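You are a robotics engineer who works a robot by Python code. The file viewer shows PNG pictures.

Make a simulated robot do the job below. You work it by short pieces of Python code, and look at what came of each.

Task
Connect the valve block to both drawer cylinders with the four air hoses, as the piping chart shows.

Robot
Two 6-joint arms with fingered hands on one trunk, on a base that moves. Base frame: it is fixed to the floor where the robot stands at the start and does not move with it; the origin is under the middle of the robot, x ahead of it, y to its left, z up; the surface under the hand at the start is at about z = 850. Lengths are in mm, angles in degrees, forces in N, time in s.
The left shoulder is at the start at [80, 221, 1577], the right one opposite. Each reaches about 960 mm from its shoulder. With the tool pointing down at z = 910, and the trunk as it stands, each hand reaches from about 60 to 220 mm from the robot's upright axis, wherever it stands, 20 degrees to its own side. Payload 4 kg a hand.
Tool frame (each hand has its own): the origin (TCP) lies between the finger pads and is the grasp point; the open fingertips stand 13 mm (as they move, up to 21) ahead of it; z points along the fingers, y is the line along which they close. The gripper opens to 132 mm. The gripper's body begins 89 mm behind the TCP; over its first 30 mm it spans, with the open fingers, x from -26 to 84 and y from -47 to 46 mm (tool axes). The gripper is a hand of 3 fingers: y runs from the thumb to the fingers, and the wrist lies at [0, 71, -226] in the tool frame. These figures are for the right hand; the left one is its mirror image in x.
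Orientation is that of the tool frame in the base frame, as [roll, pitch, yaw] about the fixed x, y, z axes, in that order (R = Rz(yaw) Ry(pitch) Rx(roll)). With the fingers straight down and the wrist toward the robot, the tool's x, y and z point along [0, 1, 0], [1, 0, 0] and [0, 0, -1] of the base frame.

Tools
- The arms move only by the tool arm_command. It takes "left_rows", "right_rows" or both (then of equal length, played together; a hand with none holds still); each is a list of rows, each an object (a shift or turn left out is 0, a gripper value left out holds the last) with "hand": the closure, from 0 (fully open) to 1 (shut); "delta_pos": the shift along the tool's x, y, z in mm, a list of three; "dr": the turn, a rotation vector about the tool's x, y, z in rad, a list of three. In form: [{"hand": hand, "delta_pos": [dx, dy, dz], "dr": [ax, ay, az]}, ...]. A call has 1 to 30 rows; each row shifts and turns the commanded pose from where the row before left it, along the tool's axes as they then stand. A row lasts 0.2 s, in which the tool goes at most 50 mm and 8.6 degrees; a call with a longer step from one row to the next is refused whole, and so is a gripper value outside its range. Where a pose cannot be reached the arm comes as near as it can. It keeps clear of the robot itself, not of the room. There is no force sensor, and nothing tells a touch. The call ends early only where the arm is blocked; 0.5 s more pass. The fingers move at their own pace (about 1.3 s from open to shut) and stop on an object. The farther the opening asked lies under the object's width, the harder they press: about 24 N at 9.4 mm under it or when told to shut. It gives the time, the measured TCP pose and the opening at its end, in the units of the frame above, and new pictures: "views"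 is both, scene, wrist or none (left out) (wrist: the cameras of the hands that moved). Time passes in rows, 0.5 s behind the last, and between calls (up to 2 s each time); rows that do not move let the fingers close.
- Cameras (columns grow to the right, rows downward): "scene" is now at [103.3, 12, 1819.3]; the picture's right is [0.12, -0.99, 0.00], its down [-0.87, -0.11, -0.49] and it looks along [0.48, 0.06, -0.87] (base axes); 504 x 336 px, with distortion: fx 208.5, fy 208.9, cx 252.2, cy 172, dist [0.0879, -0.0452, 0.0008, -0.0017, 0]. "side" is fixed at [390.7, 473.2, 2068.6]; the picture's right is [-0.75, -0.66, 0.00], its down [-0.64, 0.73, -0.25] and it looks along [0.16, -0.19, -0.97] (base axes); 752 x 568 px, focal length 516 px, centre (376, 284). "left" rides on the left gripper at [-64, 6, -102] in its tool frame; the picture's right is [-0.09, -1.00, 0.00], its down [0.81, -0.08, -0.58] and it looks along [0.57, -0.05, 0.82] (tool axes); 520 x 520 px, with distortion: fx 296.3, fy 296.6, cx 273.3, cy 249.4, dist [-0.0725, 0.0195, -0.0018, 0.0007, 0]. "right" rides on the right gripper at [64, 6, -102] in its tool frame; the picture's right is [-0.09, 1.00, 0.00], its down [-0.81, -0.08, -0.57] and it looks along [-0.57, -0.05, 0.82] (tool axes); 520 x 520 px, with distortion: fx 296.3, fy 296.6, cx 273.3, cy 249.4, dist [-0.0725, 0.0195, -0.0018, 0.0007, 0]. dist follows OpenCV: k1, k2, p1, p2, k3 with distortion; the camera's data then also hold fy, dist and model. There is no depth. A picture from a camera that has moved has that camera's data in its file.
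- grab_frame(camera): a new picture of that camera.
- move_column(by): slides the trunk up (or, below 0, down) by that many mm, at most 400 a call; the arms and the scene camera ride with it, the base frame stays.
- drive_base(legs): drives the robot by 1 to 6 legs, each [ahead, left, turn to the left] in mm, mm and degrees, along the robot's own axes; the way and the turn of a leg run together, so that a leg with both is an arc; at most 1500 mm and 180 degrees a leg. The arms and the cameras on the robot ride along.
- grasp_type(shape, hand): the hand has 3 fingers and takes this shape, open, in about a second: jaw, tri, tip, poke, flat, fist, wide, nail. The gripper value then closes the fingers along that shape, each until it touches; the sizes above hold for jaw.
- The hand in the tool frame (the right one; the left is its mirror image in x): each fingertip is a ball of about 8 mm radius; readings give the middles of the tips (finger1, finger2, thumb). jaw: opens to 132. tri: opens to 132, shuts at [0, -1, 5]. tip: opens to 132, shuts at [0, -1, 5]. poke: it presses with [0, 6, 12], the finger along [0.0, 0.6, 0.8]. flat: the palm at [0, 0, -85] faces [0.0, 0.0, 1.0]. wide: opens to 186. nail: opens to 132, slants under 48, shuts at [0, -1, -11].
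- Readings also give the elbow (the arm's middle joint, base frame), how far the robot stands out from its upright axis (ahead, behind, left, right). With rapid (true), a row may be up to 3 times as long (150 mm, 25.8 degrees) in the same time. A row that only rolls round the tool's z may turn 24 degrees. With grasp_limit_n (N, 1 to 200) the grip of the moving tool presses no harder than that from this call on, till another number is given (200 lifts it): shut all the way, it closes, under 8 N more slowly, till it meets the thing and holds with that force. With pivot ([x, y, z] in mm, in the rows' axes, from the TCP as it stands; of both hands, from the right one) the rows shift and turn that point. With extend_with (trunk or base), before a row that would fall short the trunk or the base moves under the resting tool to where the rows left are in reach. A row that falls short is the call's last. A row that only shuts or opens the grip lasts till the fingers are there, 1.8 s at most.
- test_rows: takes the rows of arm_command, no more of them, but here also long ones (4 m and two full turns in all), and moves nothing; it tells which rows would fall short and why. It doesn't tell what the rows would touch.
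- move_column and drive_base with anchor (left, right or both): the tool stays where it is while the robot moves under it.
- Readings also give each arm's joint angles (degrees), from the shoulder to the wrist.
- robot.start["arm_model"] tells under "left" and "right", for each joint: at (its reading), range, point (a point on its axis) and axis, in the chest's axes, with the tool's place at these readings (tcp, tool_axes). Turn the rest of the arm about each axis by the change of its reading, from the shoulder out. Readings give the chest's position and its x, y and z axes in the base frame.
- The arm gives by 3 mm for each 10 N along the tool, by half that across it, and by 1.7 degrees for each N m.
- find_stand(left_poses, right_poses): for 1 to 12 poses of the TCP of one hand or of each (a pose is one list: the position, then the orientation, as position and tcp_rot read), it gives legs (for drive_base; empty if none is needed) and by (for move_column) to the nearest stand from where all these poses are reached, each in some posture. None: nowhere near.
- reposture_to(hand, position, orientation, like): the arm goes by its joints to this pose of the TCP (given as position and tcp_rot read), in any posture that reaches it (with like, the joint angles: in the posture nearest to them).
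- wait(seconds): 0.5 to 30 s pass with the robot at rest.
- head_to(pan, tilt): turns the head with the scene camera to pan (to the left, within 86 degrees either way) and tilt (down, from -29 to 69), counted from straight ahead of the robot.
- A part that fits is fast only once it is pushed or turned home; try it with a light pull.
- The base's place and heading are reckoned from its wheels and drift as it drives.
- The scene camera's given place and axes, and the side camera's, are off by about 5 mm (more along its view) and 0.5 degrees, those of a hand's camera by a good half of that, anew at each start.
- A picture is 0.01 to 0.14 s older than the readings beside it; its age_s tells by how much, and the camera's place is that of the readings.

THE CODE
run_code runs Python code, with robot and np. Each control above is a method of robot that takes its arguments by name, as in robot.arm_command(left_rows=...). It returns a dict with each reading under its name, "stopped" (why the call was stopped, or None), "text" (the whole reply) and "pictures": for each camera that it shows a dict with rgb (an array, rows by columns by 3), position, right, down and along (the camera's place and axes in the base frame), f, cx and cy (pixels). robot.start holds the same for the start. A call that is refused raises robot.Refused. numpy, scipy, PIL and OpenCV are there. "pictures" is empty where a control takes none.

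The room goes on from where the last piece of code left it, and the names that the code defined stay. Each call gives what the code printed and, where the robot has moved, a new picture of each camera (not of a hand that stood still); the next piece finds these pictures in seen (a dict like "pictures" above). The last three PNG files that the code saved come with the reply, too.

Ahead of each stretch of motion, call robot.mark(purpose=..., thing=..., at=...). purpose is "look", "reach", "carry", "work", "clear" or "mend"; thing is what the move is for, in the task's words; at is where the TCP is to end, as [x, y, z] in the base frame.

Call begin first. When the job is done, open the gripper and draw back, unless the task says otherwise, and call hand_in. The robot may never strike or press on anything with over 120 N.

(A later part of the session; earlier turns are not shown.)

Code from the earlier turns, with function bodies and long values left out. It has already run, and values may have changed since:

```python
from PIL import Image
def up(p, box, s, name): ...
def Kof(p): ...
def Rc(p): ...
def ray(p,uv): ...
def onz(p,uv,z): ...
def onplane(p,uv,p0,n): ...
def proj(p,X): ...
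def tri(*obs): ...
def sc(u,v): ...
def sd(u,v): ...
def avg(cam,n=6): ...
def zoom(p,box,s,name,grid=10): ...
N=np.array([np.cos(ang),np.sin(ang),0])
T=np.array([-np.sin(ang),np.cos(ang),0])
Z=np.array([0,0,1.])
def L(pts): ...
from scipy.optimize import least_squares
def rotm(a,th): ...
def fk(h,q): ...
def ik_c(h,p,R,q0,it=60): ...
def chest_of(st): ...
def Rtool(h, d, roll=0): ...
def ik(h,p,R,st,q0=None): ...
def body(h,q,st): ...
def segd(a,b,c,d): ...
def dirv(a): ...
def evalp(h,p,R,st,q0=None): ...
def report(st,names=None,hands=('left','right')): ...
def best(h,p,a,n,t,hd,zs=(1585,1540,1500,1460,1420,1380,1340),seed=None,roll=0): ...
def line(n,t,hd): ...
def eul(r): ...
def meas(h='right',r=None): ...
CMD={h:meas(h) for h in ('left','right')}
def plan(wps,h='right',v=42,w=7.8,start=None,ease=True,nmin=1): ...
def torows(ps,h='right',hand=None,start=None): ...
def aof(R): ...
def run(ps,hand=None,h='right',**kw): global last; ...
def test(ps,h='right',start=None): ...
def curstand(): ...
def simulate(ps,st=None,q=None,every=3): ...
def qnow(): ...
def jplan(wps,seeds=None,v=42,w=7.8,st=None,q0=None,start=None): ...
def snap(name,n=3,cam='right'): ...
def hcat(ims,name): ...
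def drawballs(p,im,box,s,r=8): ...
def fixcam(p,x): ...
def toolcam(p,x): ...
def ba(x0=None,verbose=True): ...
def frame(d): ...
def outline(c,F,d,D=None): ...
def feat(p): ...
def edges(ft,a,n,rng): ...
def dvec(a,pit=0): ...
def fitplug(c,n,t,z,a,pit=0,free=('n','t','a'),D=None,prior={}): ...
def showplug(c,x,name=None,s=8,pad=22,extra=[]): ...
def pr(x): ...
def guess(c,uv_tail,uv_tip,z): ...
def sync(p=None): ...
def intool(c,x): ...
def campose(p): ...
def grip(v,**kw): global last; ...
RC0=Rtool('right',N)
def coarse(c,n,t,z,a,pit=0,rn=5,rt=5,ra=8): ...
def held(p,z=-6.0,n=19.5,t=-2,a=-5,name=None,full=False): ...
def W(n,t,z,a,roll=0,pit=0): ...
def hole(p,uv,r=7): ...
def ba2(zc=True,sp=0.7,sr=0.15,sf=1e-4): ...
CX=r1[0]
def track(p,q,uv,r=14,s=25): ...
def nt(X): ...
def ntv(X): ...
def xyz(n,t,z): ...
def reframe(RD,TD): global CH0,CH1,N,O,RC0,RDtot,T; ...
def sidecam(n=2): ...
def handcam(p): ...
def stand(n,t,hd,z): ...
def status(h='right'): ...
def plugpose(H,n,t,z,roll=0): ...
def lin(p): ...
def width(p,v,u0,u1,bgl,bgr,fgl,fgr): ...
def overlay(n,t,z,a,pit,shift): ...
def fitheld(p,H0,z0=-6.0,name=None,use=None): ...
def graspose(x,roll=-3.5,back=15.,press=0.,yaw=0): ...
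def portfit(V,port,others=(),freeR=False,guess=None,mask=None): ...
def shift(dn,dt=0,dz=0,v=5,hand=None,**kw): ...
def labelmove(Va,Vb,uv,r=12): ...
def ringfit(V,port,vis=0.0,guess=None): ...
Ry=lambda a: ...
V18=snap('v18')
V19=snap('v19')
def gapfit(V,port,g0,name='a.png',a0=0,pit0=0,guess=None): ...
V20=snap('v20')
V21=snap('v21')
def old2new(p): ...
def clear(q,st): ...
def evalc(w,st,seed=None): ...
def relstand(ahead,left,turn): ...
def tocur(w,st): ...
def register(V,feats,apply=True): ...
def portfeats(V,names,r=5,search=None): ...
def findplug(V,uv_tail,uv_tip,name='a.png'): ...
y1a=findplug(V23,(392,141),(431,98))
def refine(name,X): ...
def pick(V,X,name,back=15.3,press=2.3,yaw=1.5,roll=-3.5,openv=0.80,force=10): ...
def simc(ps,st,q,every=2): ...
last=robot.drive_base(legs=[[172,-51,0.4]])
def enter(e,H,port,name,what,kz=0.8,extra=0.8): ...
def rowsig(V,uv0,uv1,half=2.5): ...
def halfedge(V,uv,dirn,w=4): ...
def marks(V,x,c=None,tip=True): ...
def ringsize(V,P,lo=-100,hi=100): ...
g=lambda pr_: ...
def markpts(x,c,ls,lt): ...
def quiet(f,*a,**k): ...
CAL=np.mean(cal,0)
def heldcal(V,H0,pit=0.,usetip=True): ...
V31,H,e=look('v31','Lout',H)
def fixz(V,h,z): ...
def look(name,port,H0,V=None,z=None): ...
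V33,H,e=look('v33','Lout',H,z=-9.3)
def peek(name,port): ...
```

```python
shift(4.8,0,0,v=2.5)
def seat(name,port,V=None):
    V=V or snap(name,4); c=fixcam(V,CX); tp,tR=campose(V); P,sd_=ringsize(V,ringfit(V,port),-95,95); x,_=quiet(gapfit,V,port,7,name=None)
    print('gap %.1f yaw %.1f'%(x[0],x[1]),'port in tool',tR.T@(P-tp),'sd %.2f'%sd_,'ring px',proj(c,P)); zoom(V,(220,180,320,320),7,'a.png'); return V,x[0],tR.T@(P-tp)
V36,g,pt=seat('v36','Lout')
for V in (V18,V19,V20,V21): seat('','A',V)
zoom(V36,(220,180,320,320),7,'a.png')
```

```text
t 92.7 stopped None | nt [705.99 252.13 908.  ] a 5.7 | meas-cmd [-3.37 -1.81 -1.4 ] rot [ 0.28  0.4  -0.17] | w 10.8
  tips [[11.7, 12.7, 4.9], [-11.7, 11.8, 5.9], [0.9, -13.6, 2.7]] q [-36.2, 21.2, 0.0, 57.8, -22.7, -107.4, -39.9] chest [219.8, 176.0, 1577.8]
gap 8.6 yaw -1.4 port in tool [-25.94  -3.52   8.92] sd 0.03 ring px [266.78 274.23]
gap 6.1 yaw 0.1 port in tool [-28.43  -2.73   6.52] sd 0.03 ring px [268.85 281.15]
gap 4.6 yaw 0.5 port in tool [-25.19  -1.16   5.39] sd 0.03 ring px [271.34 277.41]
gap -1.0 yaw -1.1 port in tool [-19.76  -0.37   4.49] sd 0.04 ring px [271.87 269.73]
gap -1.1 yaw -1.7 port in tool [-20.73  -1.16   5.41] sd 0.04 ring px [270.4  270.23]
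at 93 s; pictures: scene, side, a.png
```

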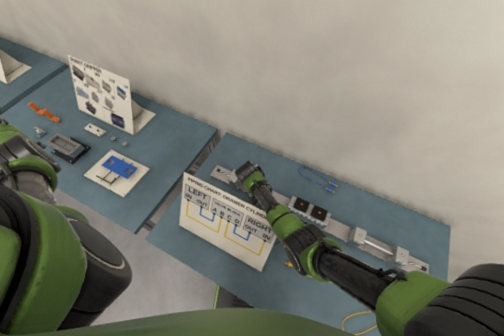

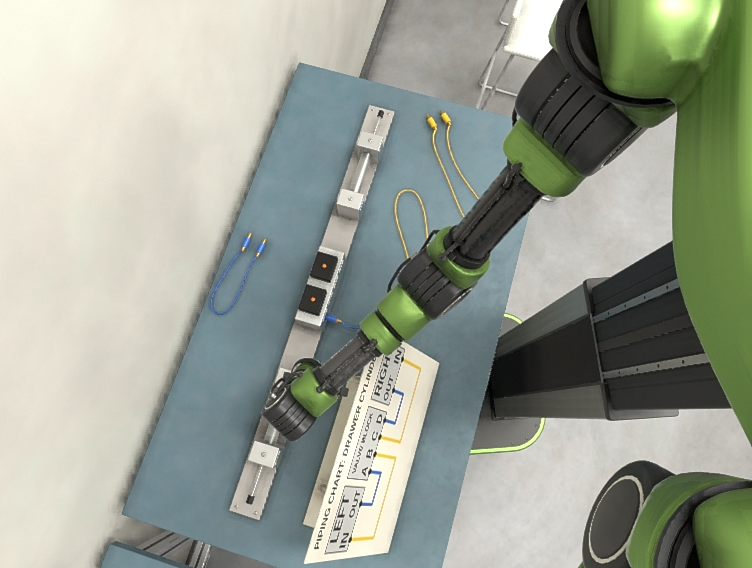

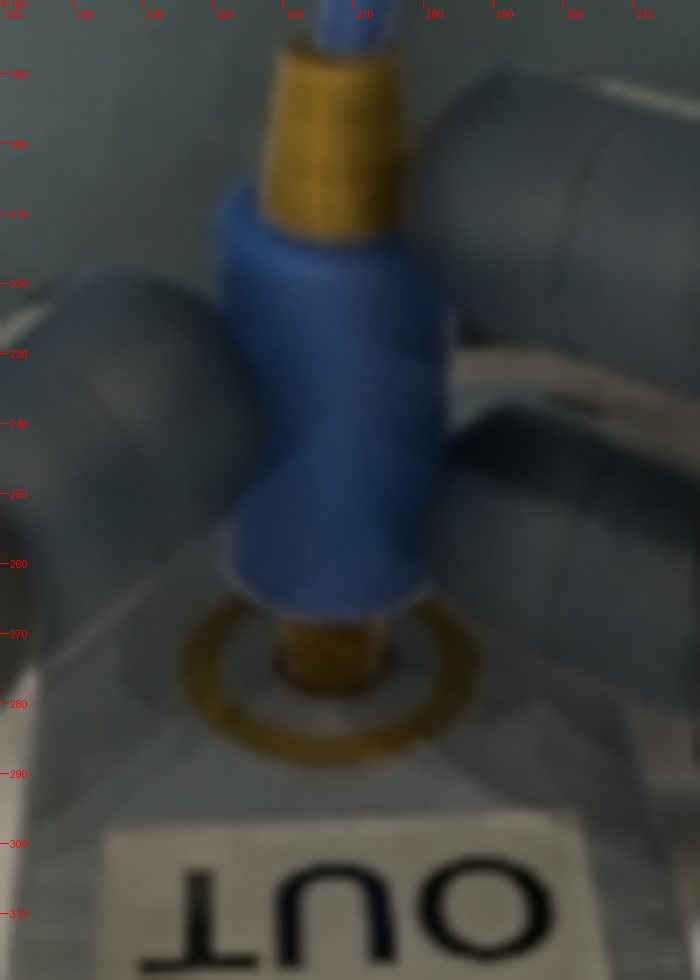

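```python
p,R=CMD['right']; zt=R[:,2]
run([(p-1.5*N,R),(p-1.8*N,R),(p-2*N,R),(p-4.5*N+1.8*zt,R),(p-7.0*N+3.6*zt-0.3*T,R)],hand=[1.0,0.84,0.84,0.84,0.84])
V37,g,pt=seat('v37','Lout')
```

```text
t 94.7 stopped None | nt [701.2  252.07 905.1 ] a 5.7 | meas-cmd [-1.16 -1.81 -0.71] rot [ 0.28  0.3  -0.18] | w 21.4
  tips [[12.2, 17.9, 4.9], [-11.8, 18.1, 5.0], [-0.6, -19.4, 4.0]] q [-36.7, 20.7, 0.0, 58.0, -22.5, -107.3, -39.1] chest [220.5, 177.6, 1577.2]
gap 8.8 yaw -1.6 port in tool [-31.    -3.44   5.76] sd 0.04 ring px [267.93 286.16]
at 95 s; pictures: scene, right, side, a.png
```

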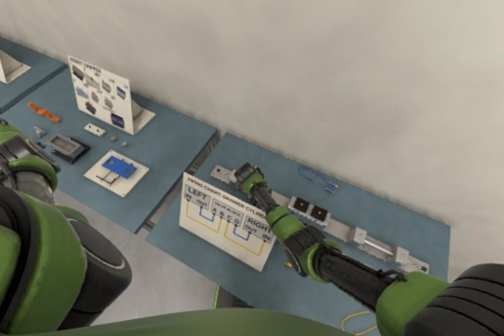

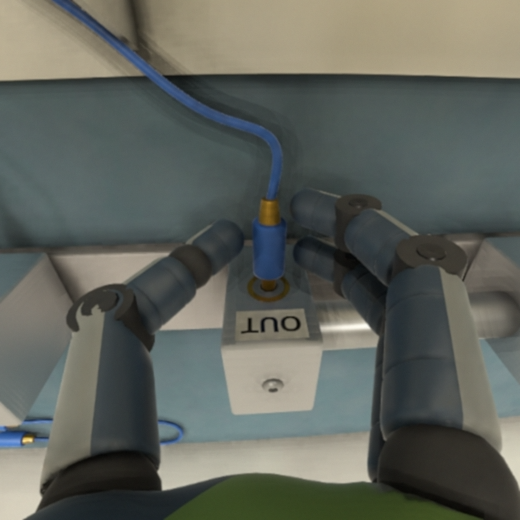

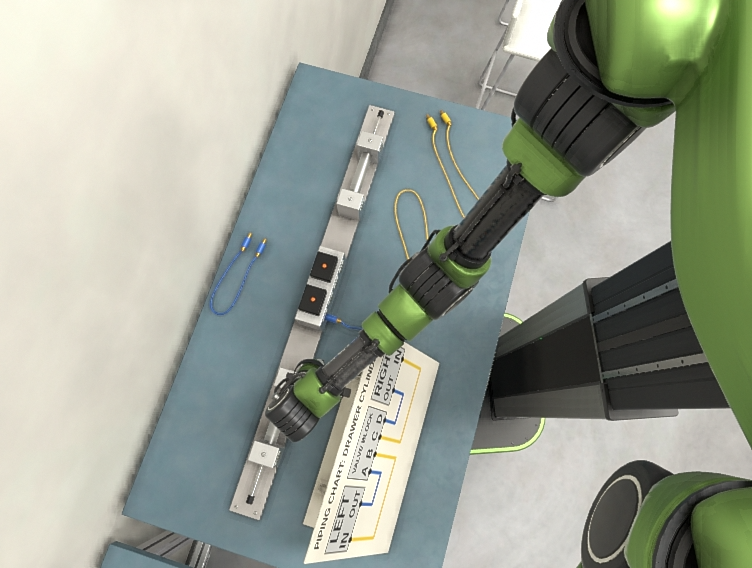

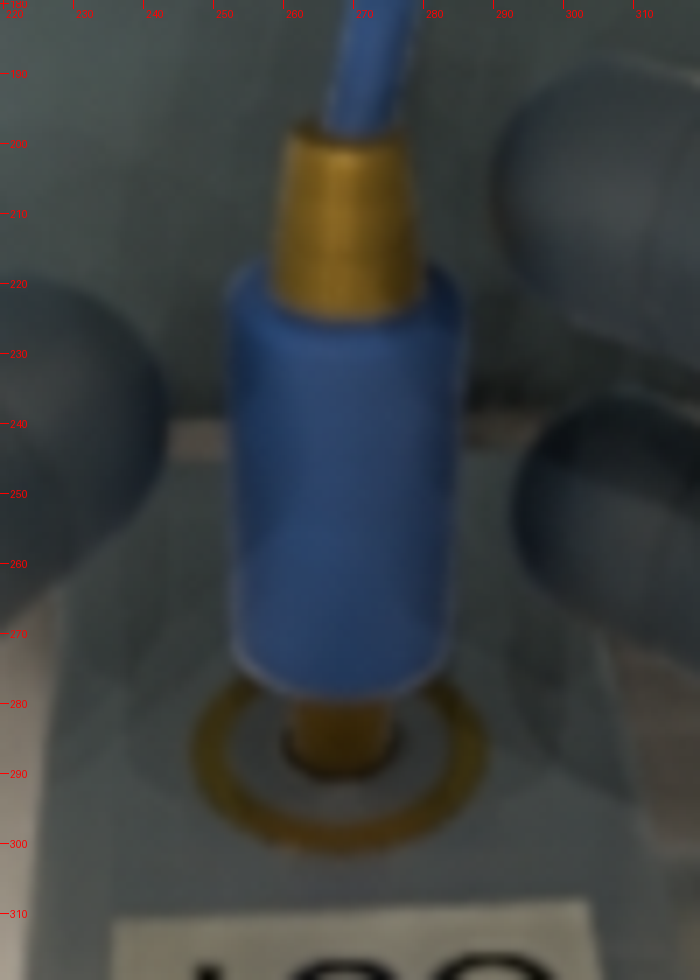

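```python
def press(gapreal,port,name,over=7.0,force=20):
    p,R=CMD['right']; tot=gapreal+over; n=int(np.ceil(tot/2.9))
    run([(p,R),(p,R)]+[(p+tot*(i+1)/n*N,R) for i in range(n)],hand=1.0,grasp_limit_n=force)
    return seat(name,port)
V38,g,pt=press(9.8,'Lout','v38')
```

```text
t 97.1 stopped None | nt [708.88 250.53 904.7 ] a 5.9 | meas-cmd [-10.28  -3.36  -1.11] rot [ 0.48  1.21 -0.32] | w 8.8
  tips [[11.6, 11.0, 4.2], [-11.9, 13.7, 5.8], [0.9, -12.2, 3.0]] q [-35.4, 22.3, 0.0, 55.3, -22.5, -106.3, -40.6] chest [217.3, 172.8, 1576.7]
gap 4.4 yaw 0.8 port in tool [-24.11  -1.72   5.69] sd 0.04 ring px [269.96 275.4 ]
at 97 s; pictures: scene, right, side, a.png
```

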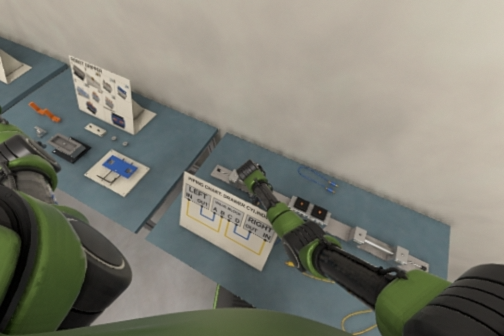

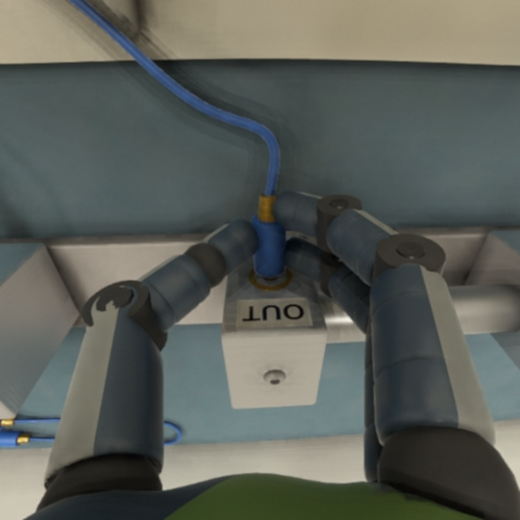

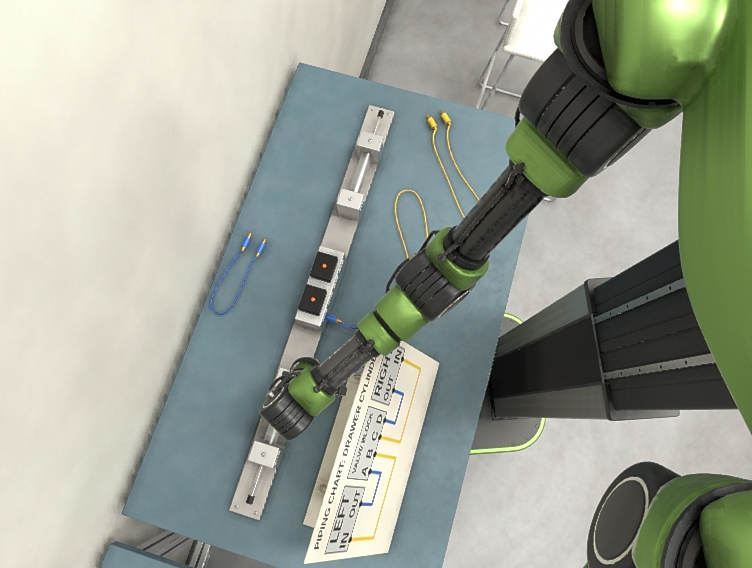

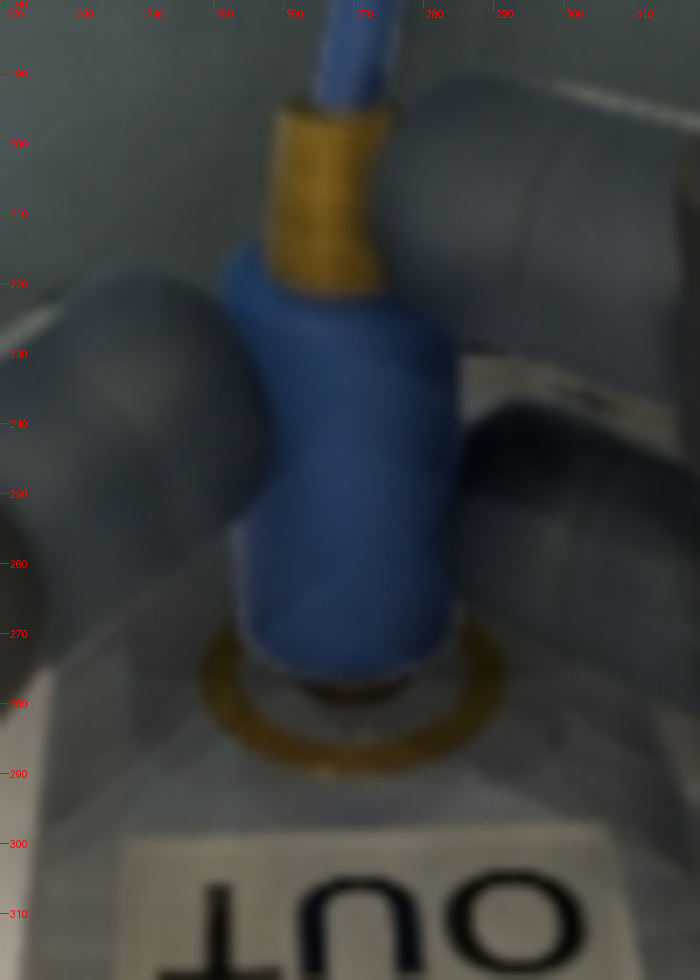

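```python
p,R=CMD['right']
run([(p+1.5*N+0.7*T,R),(p+3*N+1.3*T,R),(p+4*N+1.5*T,R),(p+4*N+1.5*T,R)],hand=1.0,grasp_limit_n=23)
V39,g,pt=seat('v39','Lout')
```

```text
t 98.1 stopped None | nt [712.21 251.94 905.7 ] a 5.6 | meas-cmd [-10.95  -3.45  -0.11] rot [ 0.58  1.29 -0.01] | w 8.7
  tips [[11.6, 11.0, 4.2], [-12.2, 12.2, 5.7], [0.9, -12.2, 3.0]] q [-35.1, 23.1, 0.0, 54.2, -22.6, -106.0, -40.7] chest [217.7, 172.4, 1576.7]
gap -0.4 yaw 0.0 port in tool [-19.73  -1.85   5.83] sd 0.05 ring px [268.73 268.11]
at 98 s; pictures: scene, right, side, a.png
```

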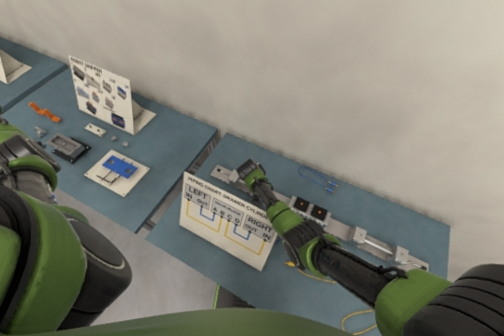

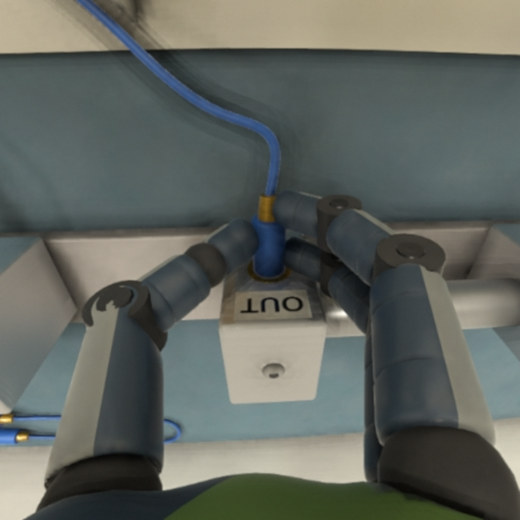

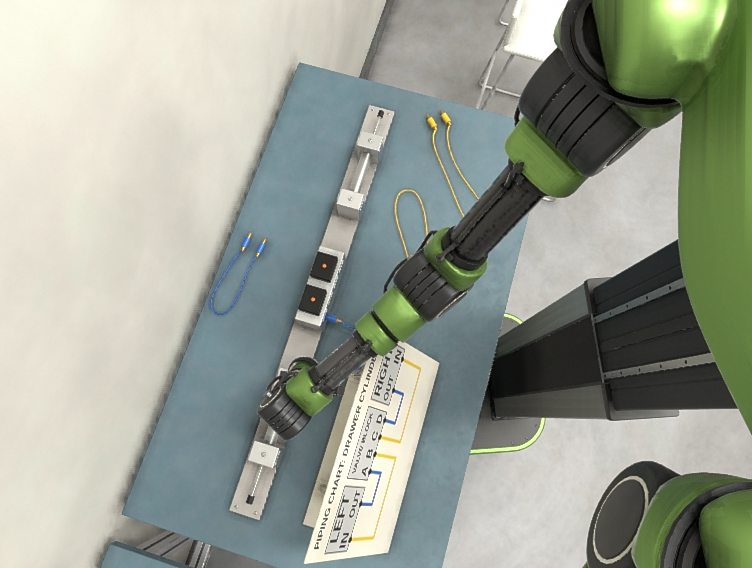

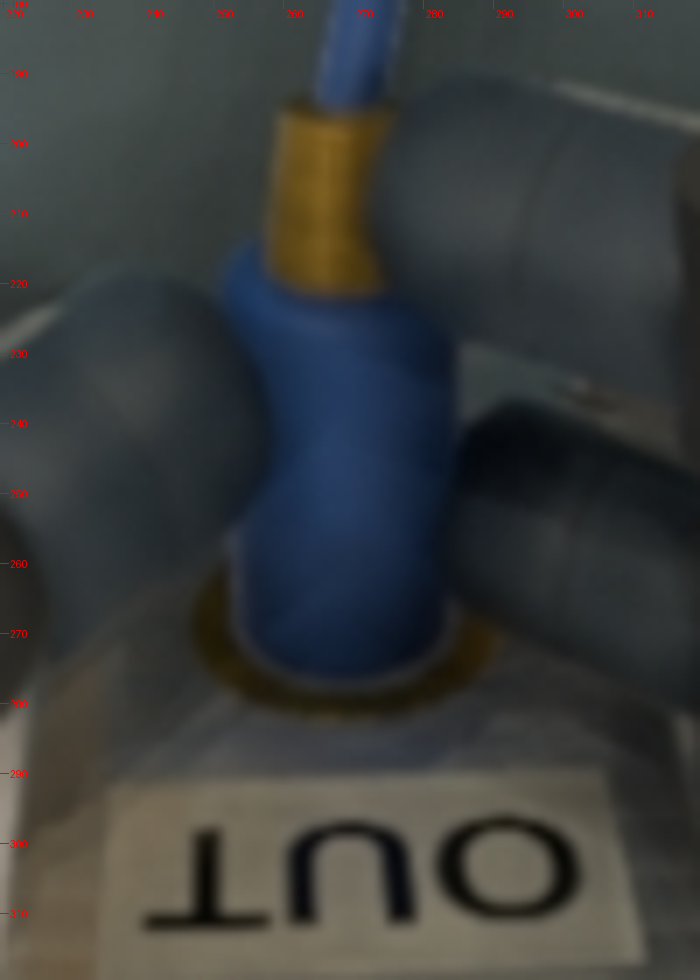

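```python
p,R=CMD['right']
run([(p+1.5*N+0.3*T,R),(p+3*N+0.6*T,R),(p+3*N+0.6*T,R)])
V40,g,pt=seat('v40','Lout')
def prof(V,u):
    return V['rgb'][262:292,u-1:u+2].astype(float).mean(1)
ims=[]
for V in (V20,V39,V40):
    q=dict(V); a=V['rgb'].astype(float); q['rgb']=np.clip(a/np.percentile(a[240:300,240:300],97)*230,0,255).astype(np.uint8); ims.append(zoom(q,(240,205,300,300),7,None))
hcat(ims,'a.png')
```

```text
t 98.7 stopped None | nt [713.83 251.17 905.4 ] a 5.9 | meas-cmd [-12.32  -4.82  -0.41] rot [ 0.68  1.31 -0.31] | w 8.7
  tips [[11.6, 11.0, 4.2], [-12.2, 12.2, 5.7], [0.9, -12.2, 3.0]] q [-34.9, 23.4, 0.0, 53.7, -22.6, -105.9, -40.9] chest [215.3, 172.9, 1577.8]
gap -0.8 yaw -0.3 port in tool [-19.45  -2.03   6.4 ] sd 0.07 ring px [268.31 266.94]
at 99 s; pictures: scene, side, a.png
```

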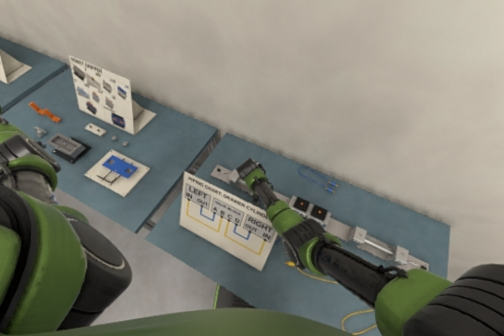

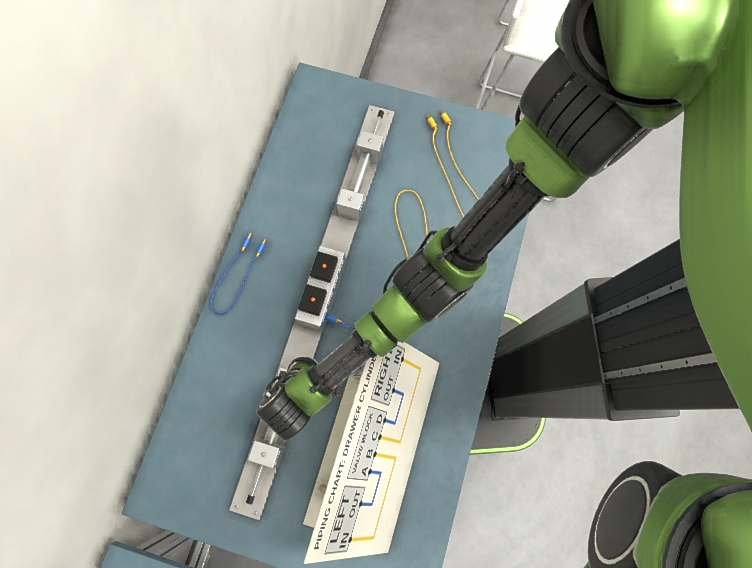

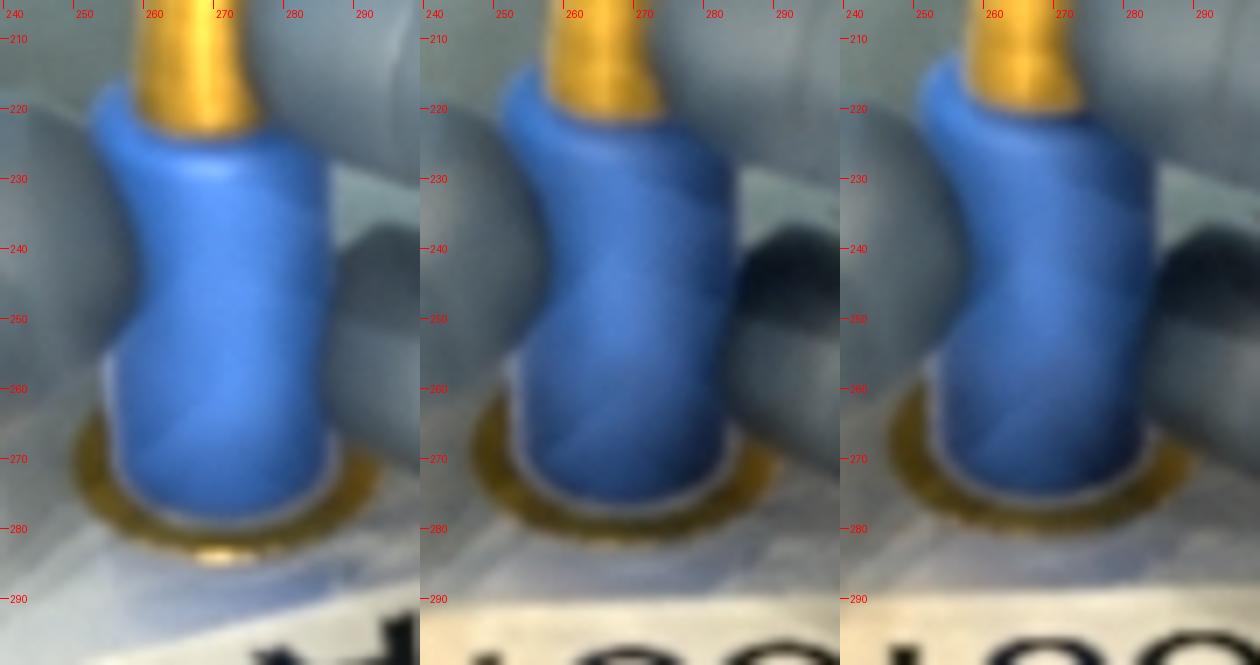

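```python
def pullcheck(port,name,back,dt=0.):
    p,R=CMD['right']; robot.mark(purpose='work',thing='light pull on the plug in port '+port,at=[float(v) for v in p-back*N])
    n=int(np.ceil(back/4.5)); run([(p-(back*N+dt*T)*(i+1)/n,R) for i in range(n)],grasp_limit_n=10); return seat(name,port)
V41,g,pt=pullcheck('Lout','v41',14.0,2.4)
CMD['right']=campose(V41); p,R=CMD['right']
up_=(p+R@np.array([4,0,-30]),R)
gp=graspose(y1a,yaw=2); pre=(gp[0]+[0,0,20],gp[1])
ps=plan([up_,W(702,205,962,3,-19),W(700,80,985,8,-22),W(650,5,985,45,-12),W(590,10,935,98,-4),pre],v=38); print(len(ps)); simc(ps,curstand(),qnow(),2); test(ps+[gp])
```

```text
t 100.1 stopped None | nt [712.32 251.   906.7 ] a 5.7 | meas-cmd [ 0.16 -2.59  0.89] rot [ 0.18  0.4  -0.17] | w 8.6
  tips [[11.6, 11.0, 4.2], [-12.6, 12.7, 6.2], [0.1, -12.6, 3.7]] q [-35.7, 21.8, 0.0, 56.6, -22.8, -106.7, -40.0] chest [220.3, 175.9, 1576.4]
gap -0.4 yaw -0.2 port in tool [-20.04  -1.84   6.65] sd 0.05 ring px [268.87 267.53]
21
0 [709. 252. 924.] [ -36.   21.   61.  -23. -110.  -42.] err 0.0 clear 26
2 [703. 215. 959.] [ -30.    8.   86.  -17. -111.  -47.] err 0.1 clear 26
4 [704. 146. 976.] [ -21.   -1.  100.  -17. -110.  -58.] err 0.0 clear 33
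6 [698.  76. 985.] [ -11.   -9.  109.  -18. -107.  -71.] err 0.0 clear 70
8 [676.  37. 985.] [ -10.  -14.  114.  -23. -101.  -87.] err 0.0 clear 94
10 [656.  10. 985.] [ -11.  -19.  118.  -26.  -95. -100.] err 0.0 clear 93
12 [643.   2. 984.] [ -13.  -23.  120.  -27.  -87. -110.] err 0.0 clear 87
14 [627.   1. 975.] [ -16.  -27.  121.  -27.  -78. -119.] err 0.0 clear 77
16 [608.   3. 958.] [ -20.  -31.  120.  -26.  -67. -127.] err 0.0 clear 66
18 [589.  10. 934.] [ -26.  -34.  117.  -26.  -57. -133.] err 0.0 clear 57
20 [576.  21. 883.] [ -30.  -33.  108.  -27.  -47. -133.] err 0.0 clear 48
min clear 26
every row is in reach
right fingertips at the last pose, as now bent (base frame): [[510.0, 246.0, 857.0], [493.0, 262.0, 857.0], [520.0, 271.0, 857.0]]
at 100 s; pictures: scene, left, side, a.png
```

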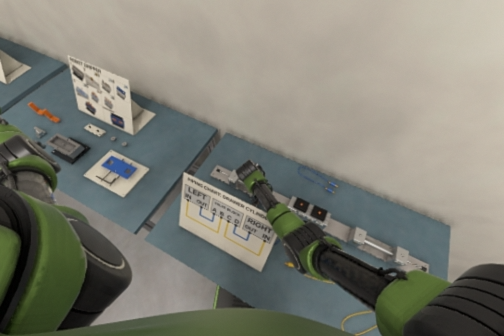

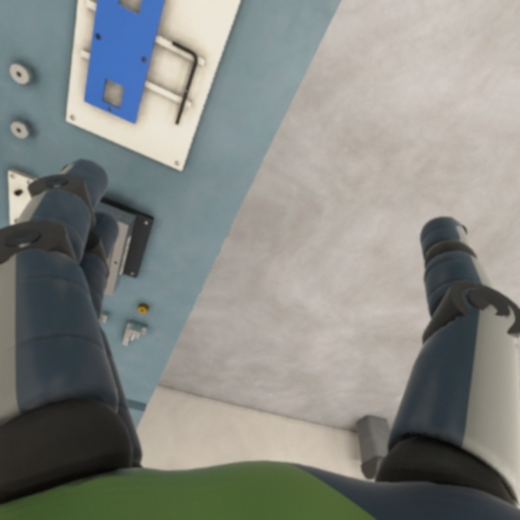

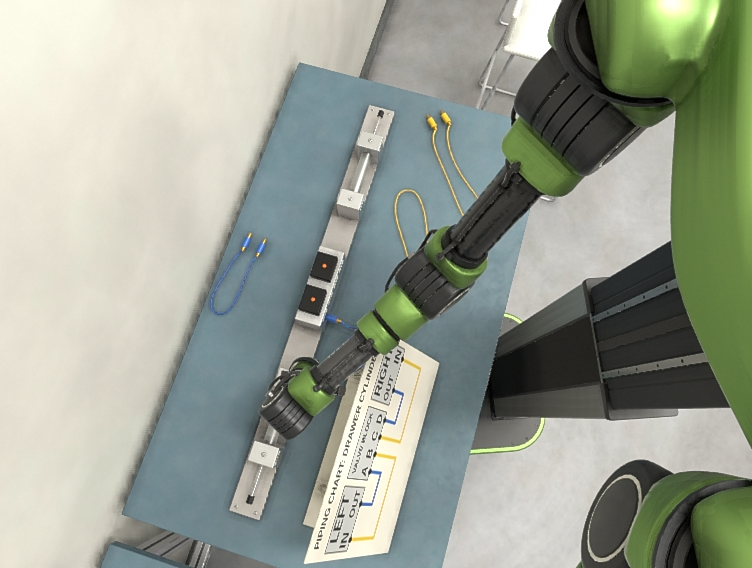

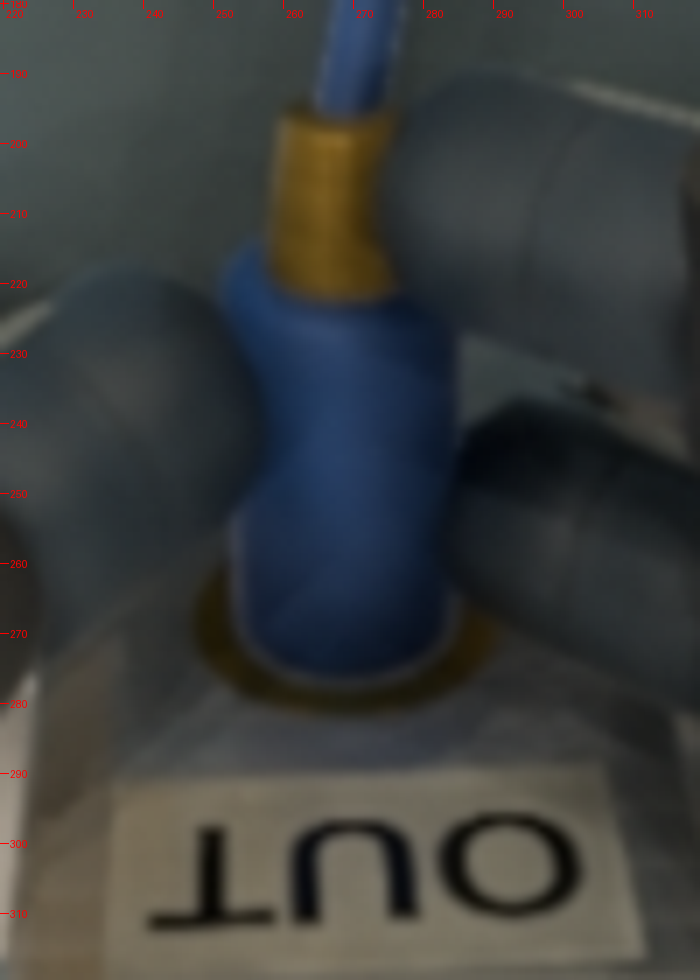

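```python
robot.mark(purpose='clear',thing='let go of the blue hose plug in the left OUT port',at=[float(v) for v in ps[5][0]])
p,R=CMD['right']
run([(p,R),(p,R)],hand=0.818)
robot.mark(purpose='reach',thing='yellow air hose (near one), first plug',at=[float(v) for v in gp[0]])
run(ps,hand=0.818)
V42,XY=refine('v42',y1a)
```

```text
t 101.4 stopped None | nt [711.5  251.39 904.3 ] a 5.8 | meas-cmd [ 0.5  -0.54 -1.06] rot [-0.08 -0.25 -0.18] | w 25.0
  tips [[11.9, 19.8, 5.2], [-12.5, 20.5, 4.9], [0.1, -21.5, 4.7]] q [-35.8, 21.8, 0.0, 56.5, -22.8, -106.5, -39.8] chest [220.1, 176.1, 1576.4]
t 106.1 stopped None | nt [578.35  21.71 882.8 ] a 107.3 | meas-cmd [ 2.84  0.78 -0.44] rot [ 0.5   0.3  -0.04] | w 25.1
  tips [[11.9, 19.8, 5.2], [-12.5, 20.5, 4.9], [0.1, -21.5, 4.7]] q [-31.1, -32.5, 0.0, 106.8, -28.6, -46.3, -130.3] chest [219.8, 175.8, 1577.0]
{'n': 569.4, 't': 36.9, 'z': 857.5, 'a': 107.3, 'pit': 0.0, 'rs': 7.4, 'ls': 26.2, 'rt': 3.25, 'lt': 13.7, 'ra': 5.0, 'rb': 3.7, 'la': 10.0, 'rms': 0.24}
in tool (array([-17.43,   0.85,  22.83]), array([-1.,  0., -0.])) tcp [576.5   20.97 880.33]
z by size 854.6
at 106 s; pictures: scene, right, side, a.png
```

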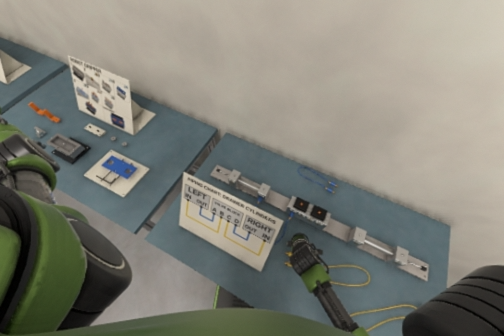

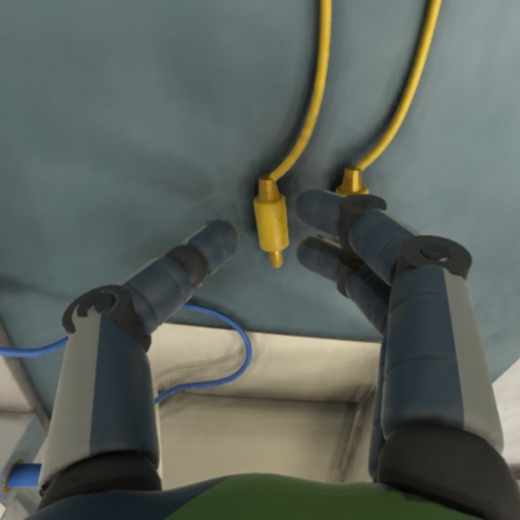

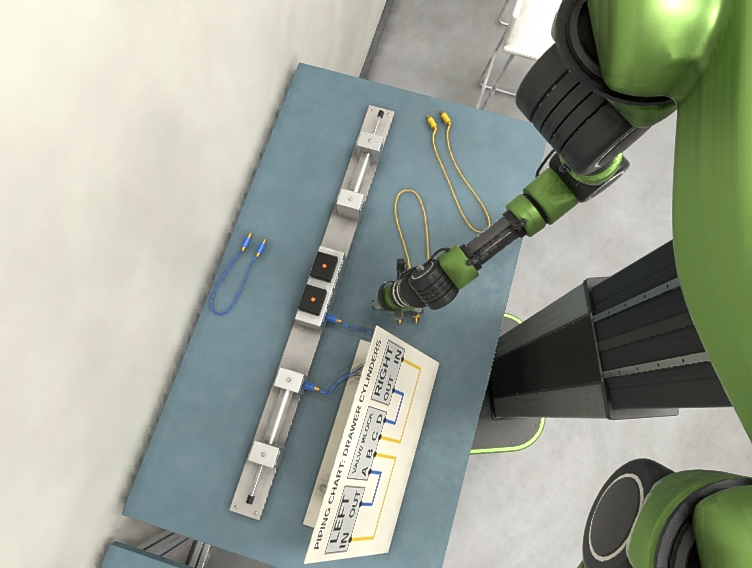

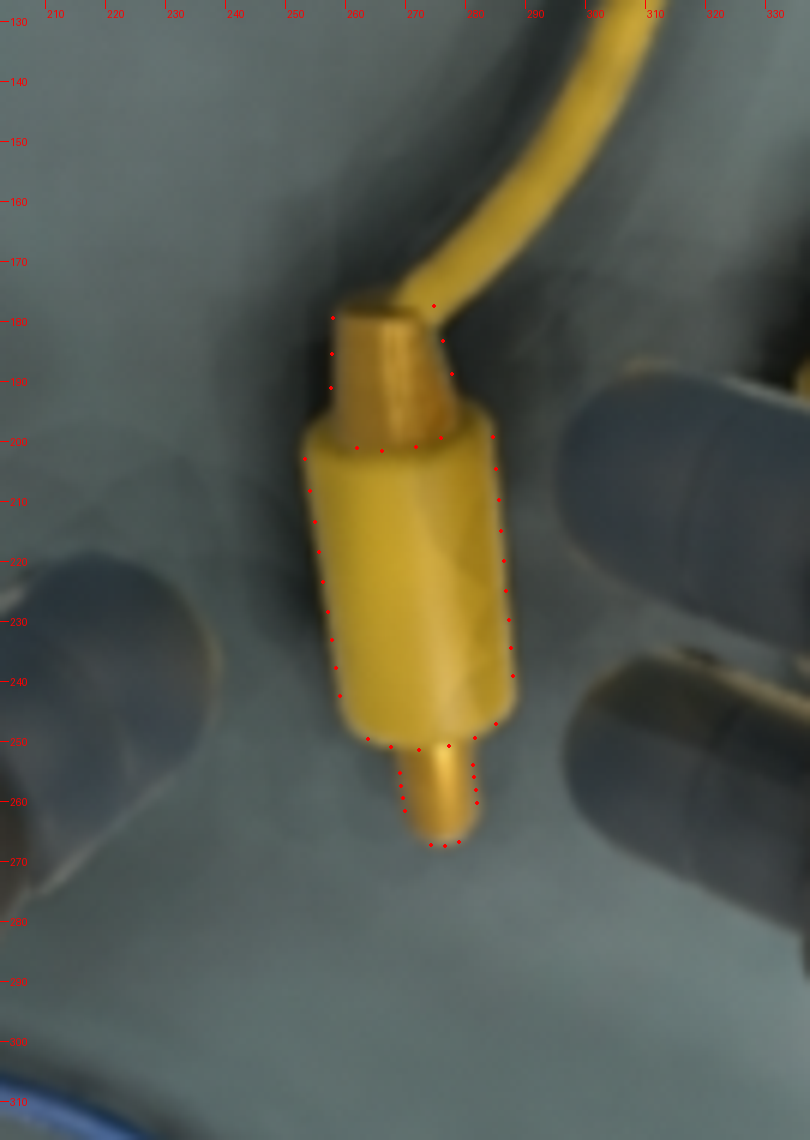

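```python
print(XY)
print(status() if callable(status) else status)
```

```text
{'n': np.float64(569.3969632170132), 't': np.float64(36.89800524821383), 'z': 857.5, 'a': np.float64(107.30462726126281), 'pit': 0, 'rs': 7.4, 'ls': 26.2, 'rt': 3.25, 'lt': 13.7, 'ra': 5.0, 'rb': 3.7, 'la': 10.0, 'rms': 0.24306944437862135}
t 106.1 stopped None | nt [578.35  21.71 882.8 ] a 107.3 | meas-cmd [ 2.84  0.78 -0.44] rot [ 0.5   0.3  -0.04] | w 25.1
  tips [[11.9, 19.8, 5.2], [-12.5, 20.5, 4.9], [0.1, -21.5, 4.7]] q [-31.1, -32.5, 0.0, 106.8, -28.6, -46.3, -130.3] chest [219.8, 175.8, 1577.0]
None
at 106 s; pictures: none, as the robot has not moved
```

```python
Image.fromarray(avg('side',2)['rgb']).resize((1504,1136),Image.LANCZOS).save('s.png')
Image.fromarray(V42['rgb']).resize((1040,1040),Image.LANCZOS).save('r.png')
Image.fromarray(avg('scene',2)['rgb']).resize((1008,672),Image.LANCZOS).save('c.png')
```

```text
at 106 s; pictures: s.png, r.png, c.png
```

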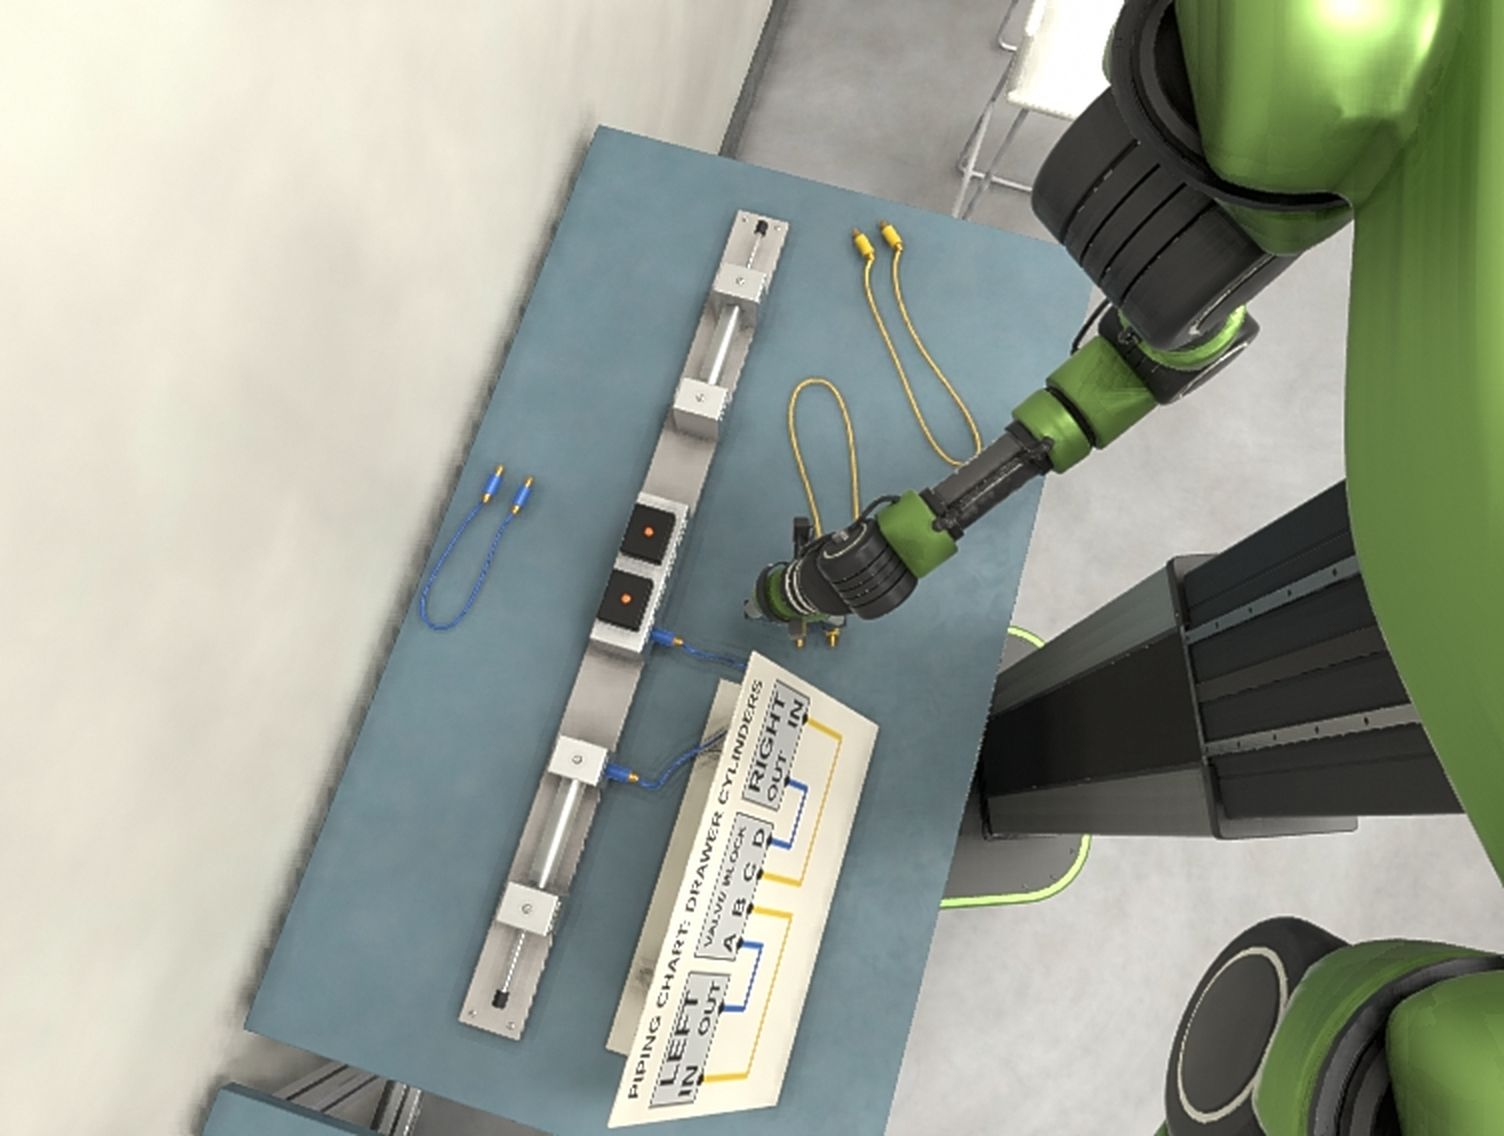

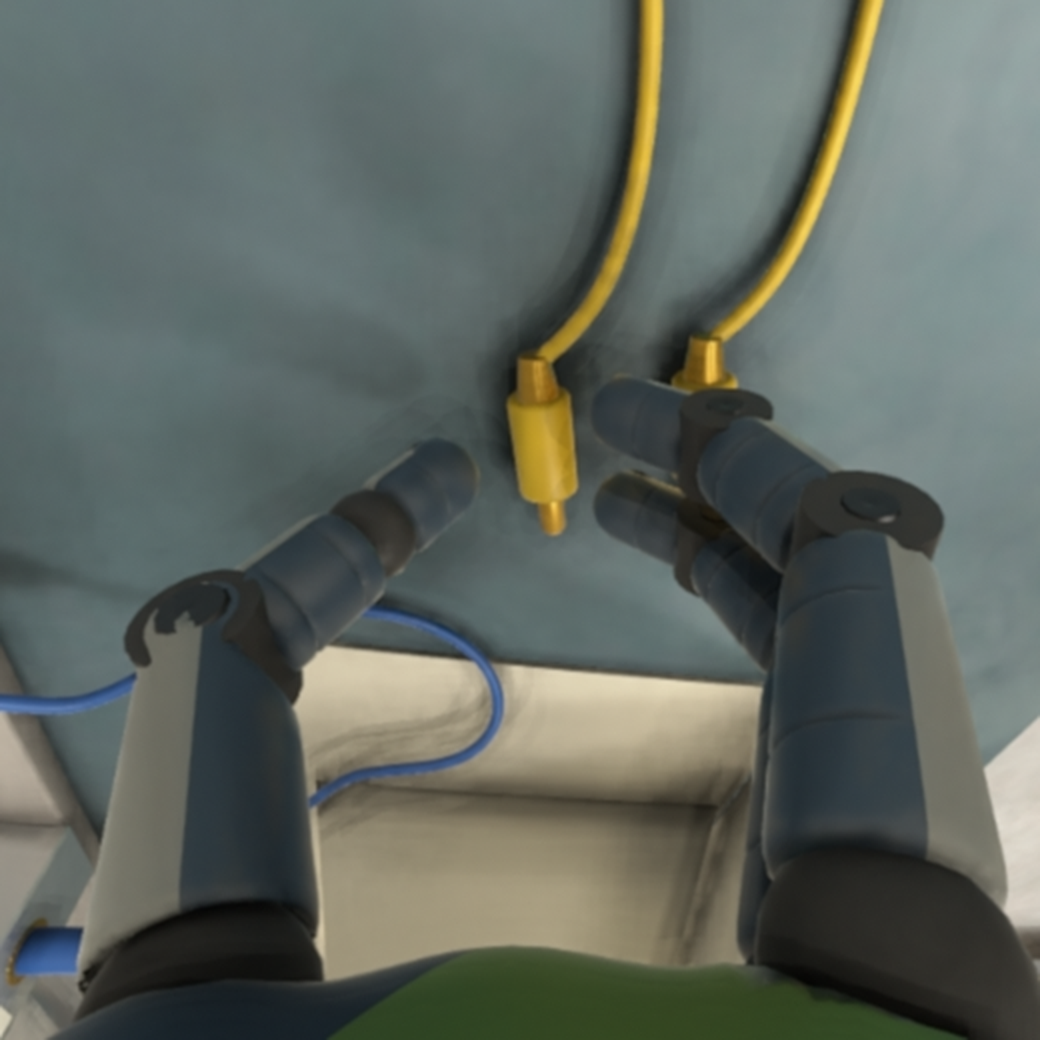

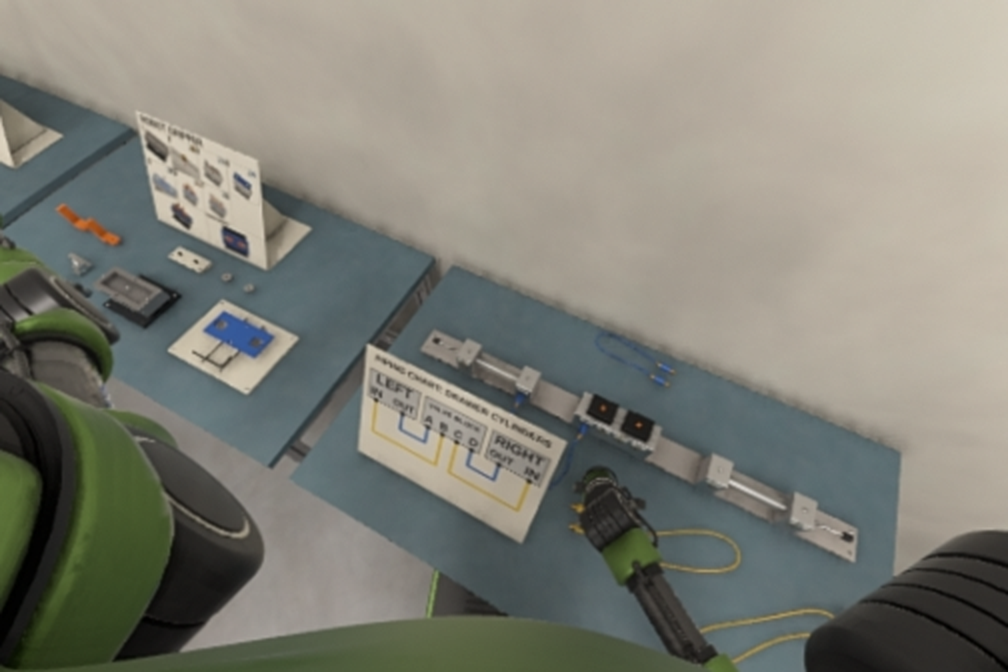

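```python
V,H=pick(V42,XY,'v43',openv=0.818,back=14.0,press=2.6)
print(last['right_gripper_width'])
Hc=heldcal(V,H)
hcat([Image.open('a.png'),zoom(V,(220,180,330,320),5,None)],'a.png')
```

```text
t 109.0 stopped None | nt [573.83  23.85 863.7 ] a 108.8 | meas-cmd [0.77 0.49 3.06] rot [ 0.3  -0.1   0.01] | w 12.3
  tips [[12.0, 12.4, 4.6], [-11.6, 13.1, 5.2], [-0.6, -13.6, 2.3]] q [-31.8, -31.6, 0.0, 103.2, -29.0, -43.4, -129.7] chest [219.5, 175.9, 1577.0]
tcp [573.04  24.53 863.42]
{'n': 13.6, 't': -0.66, 'z': -6.03, 'a': 0.69, 'pit': -3.49, 'rms': 0.39} tip [27.28 -0.5  -6.86]
12.3
marks [215.36 268.03 282.29] res [ 0.16 -0.74  0.62] {'n': 18.55, 't': -1.14, 'z': -11.75, 'a': 1.79}
at 109 s; pictures: scene, right, side, a.png
```

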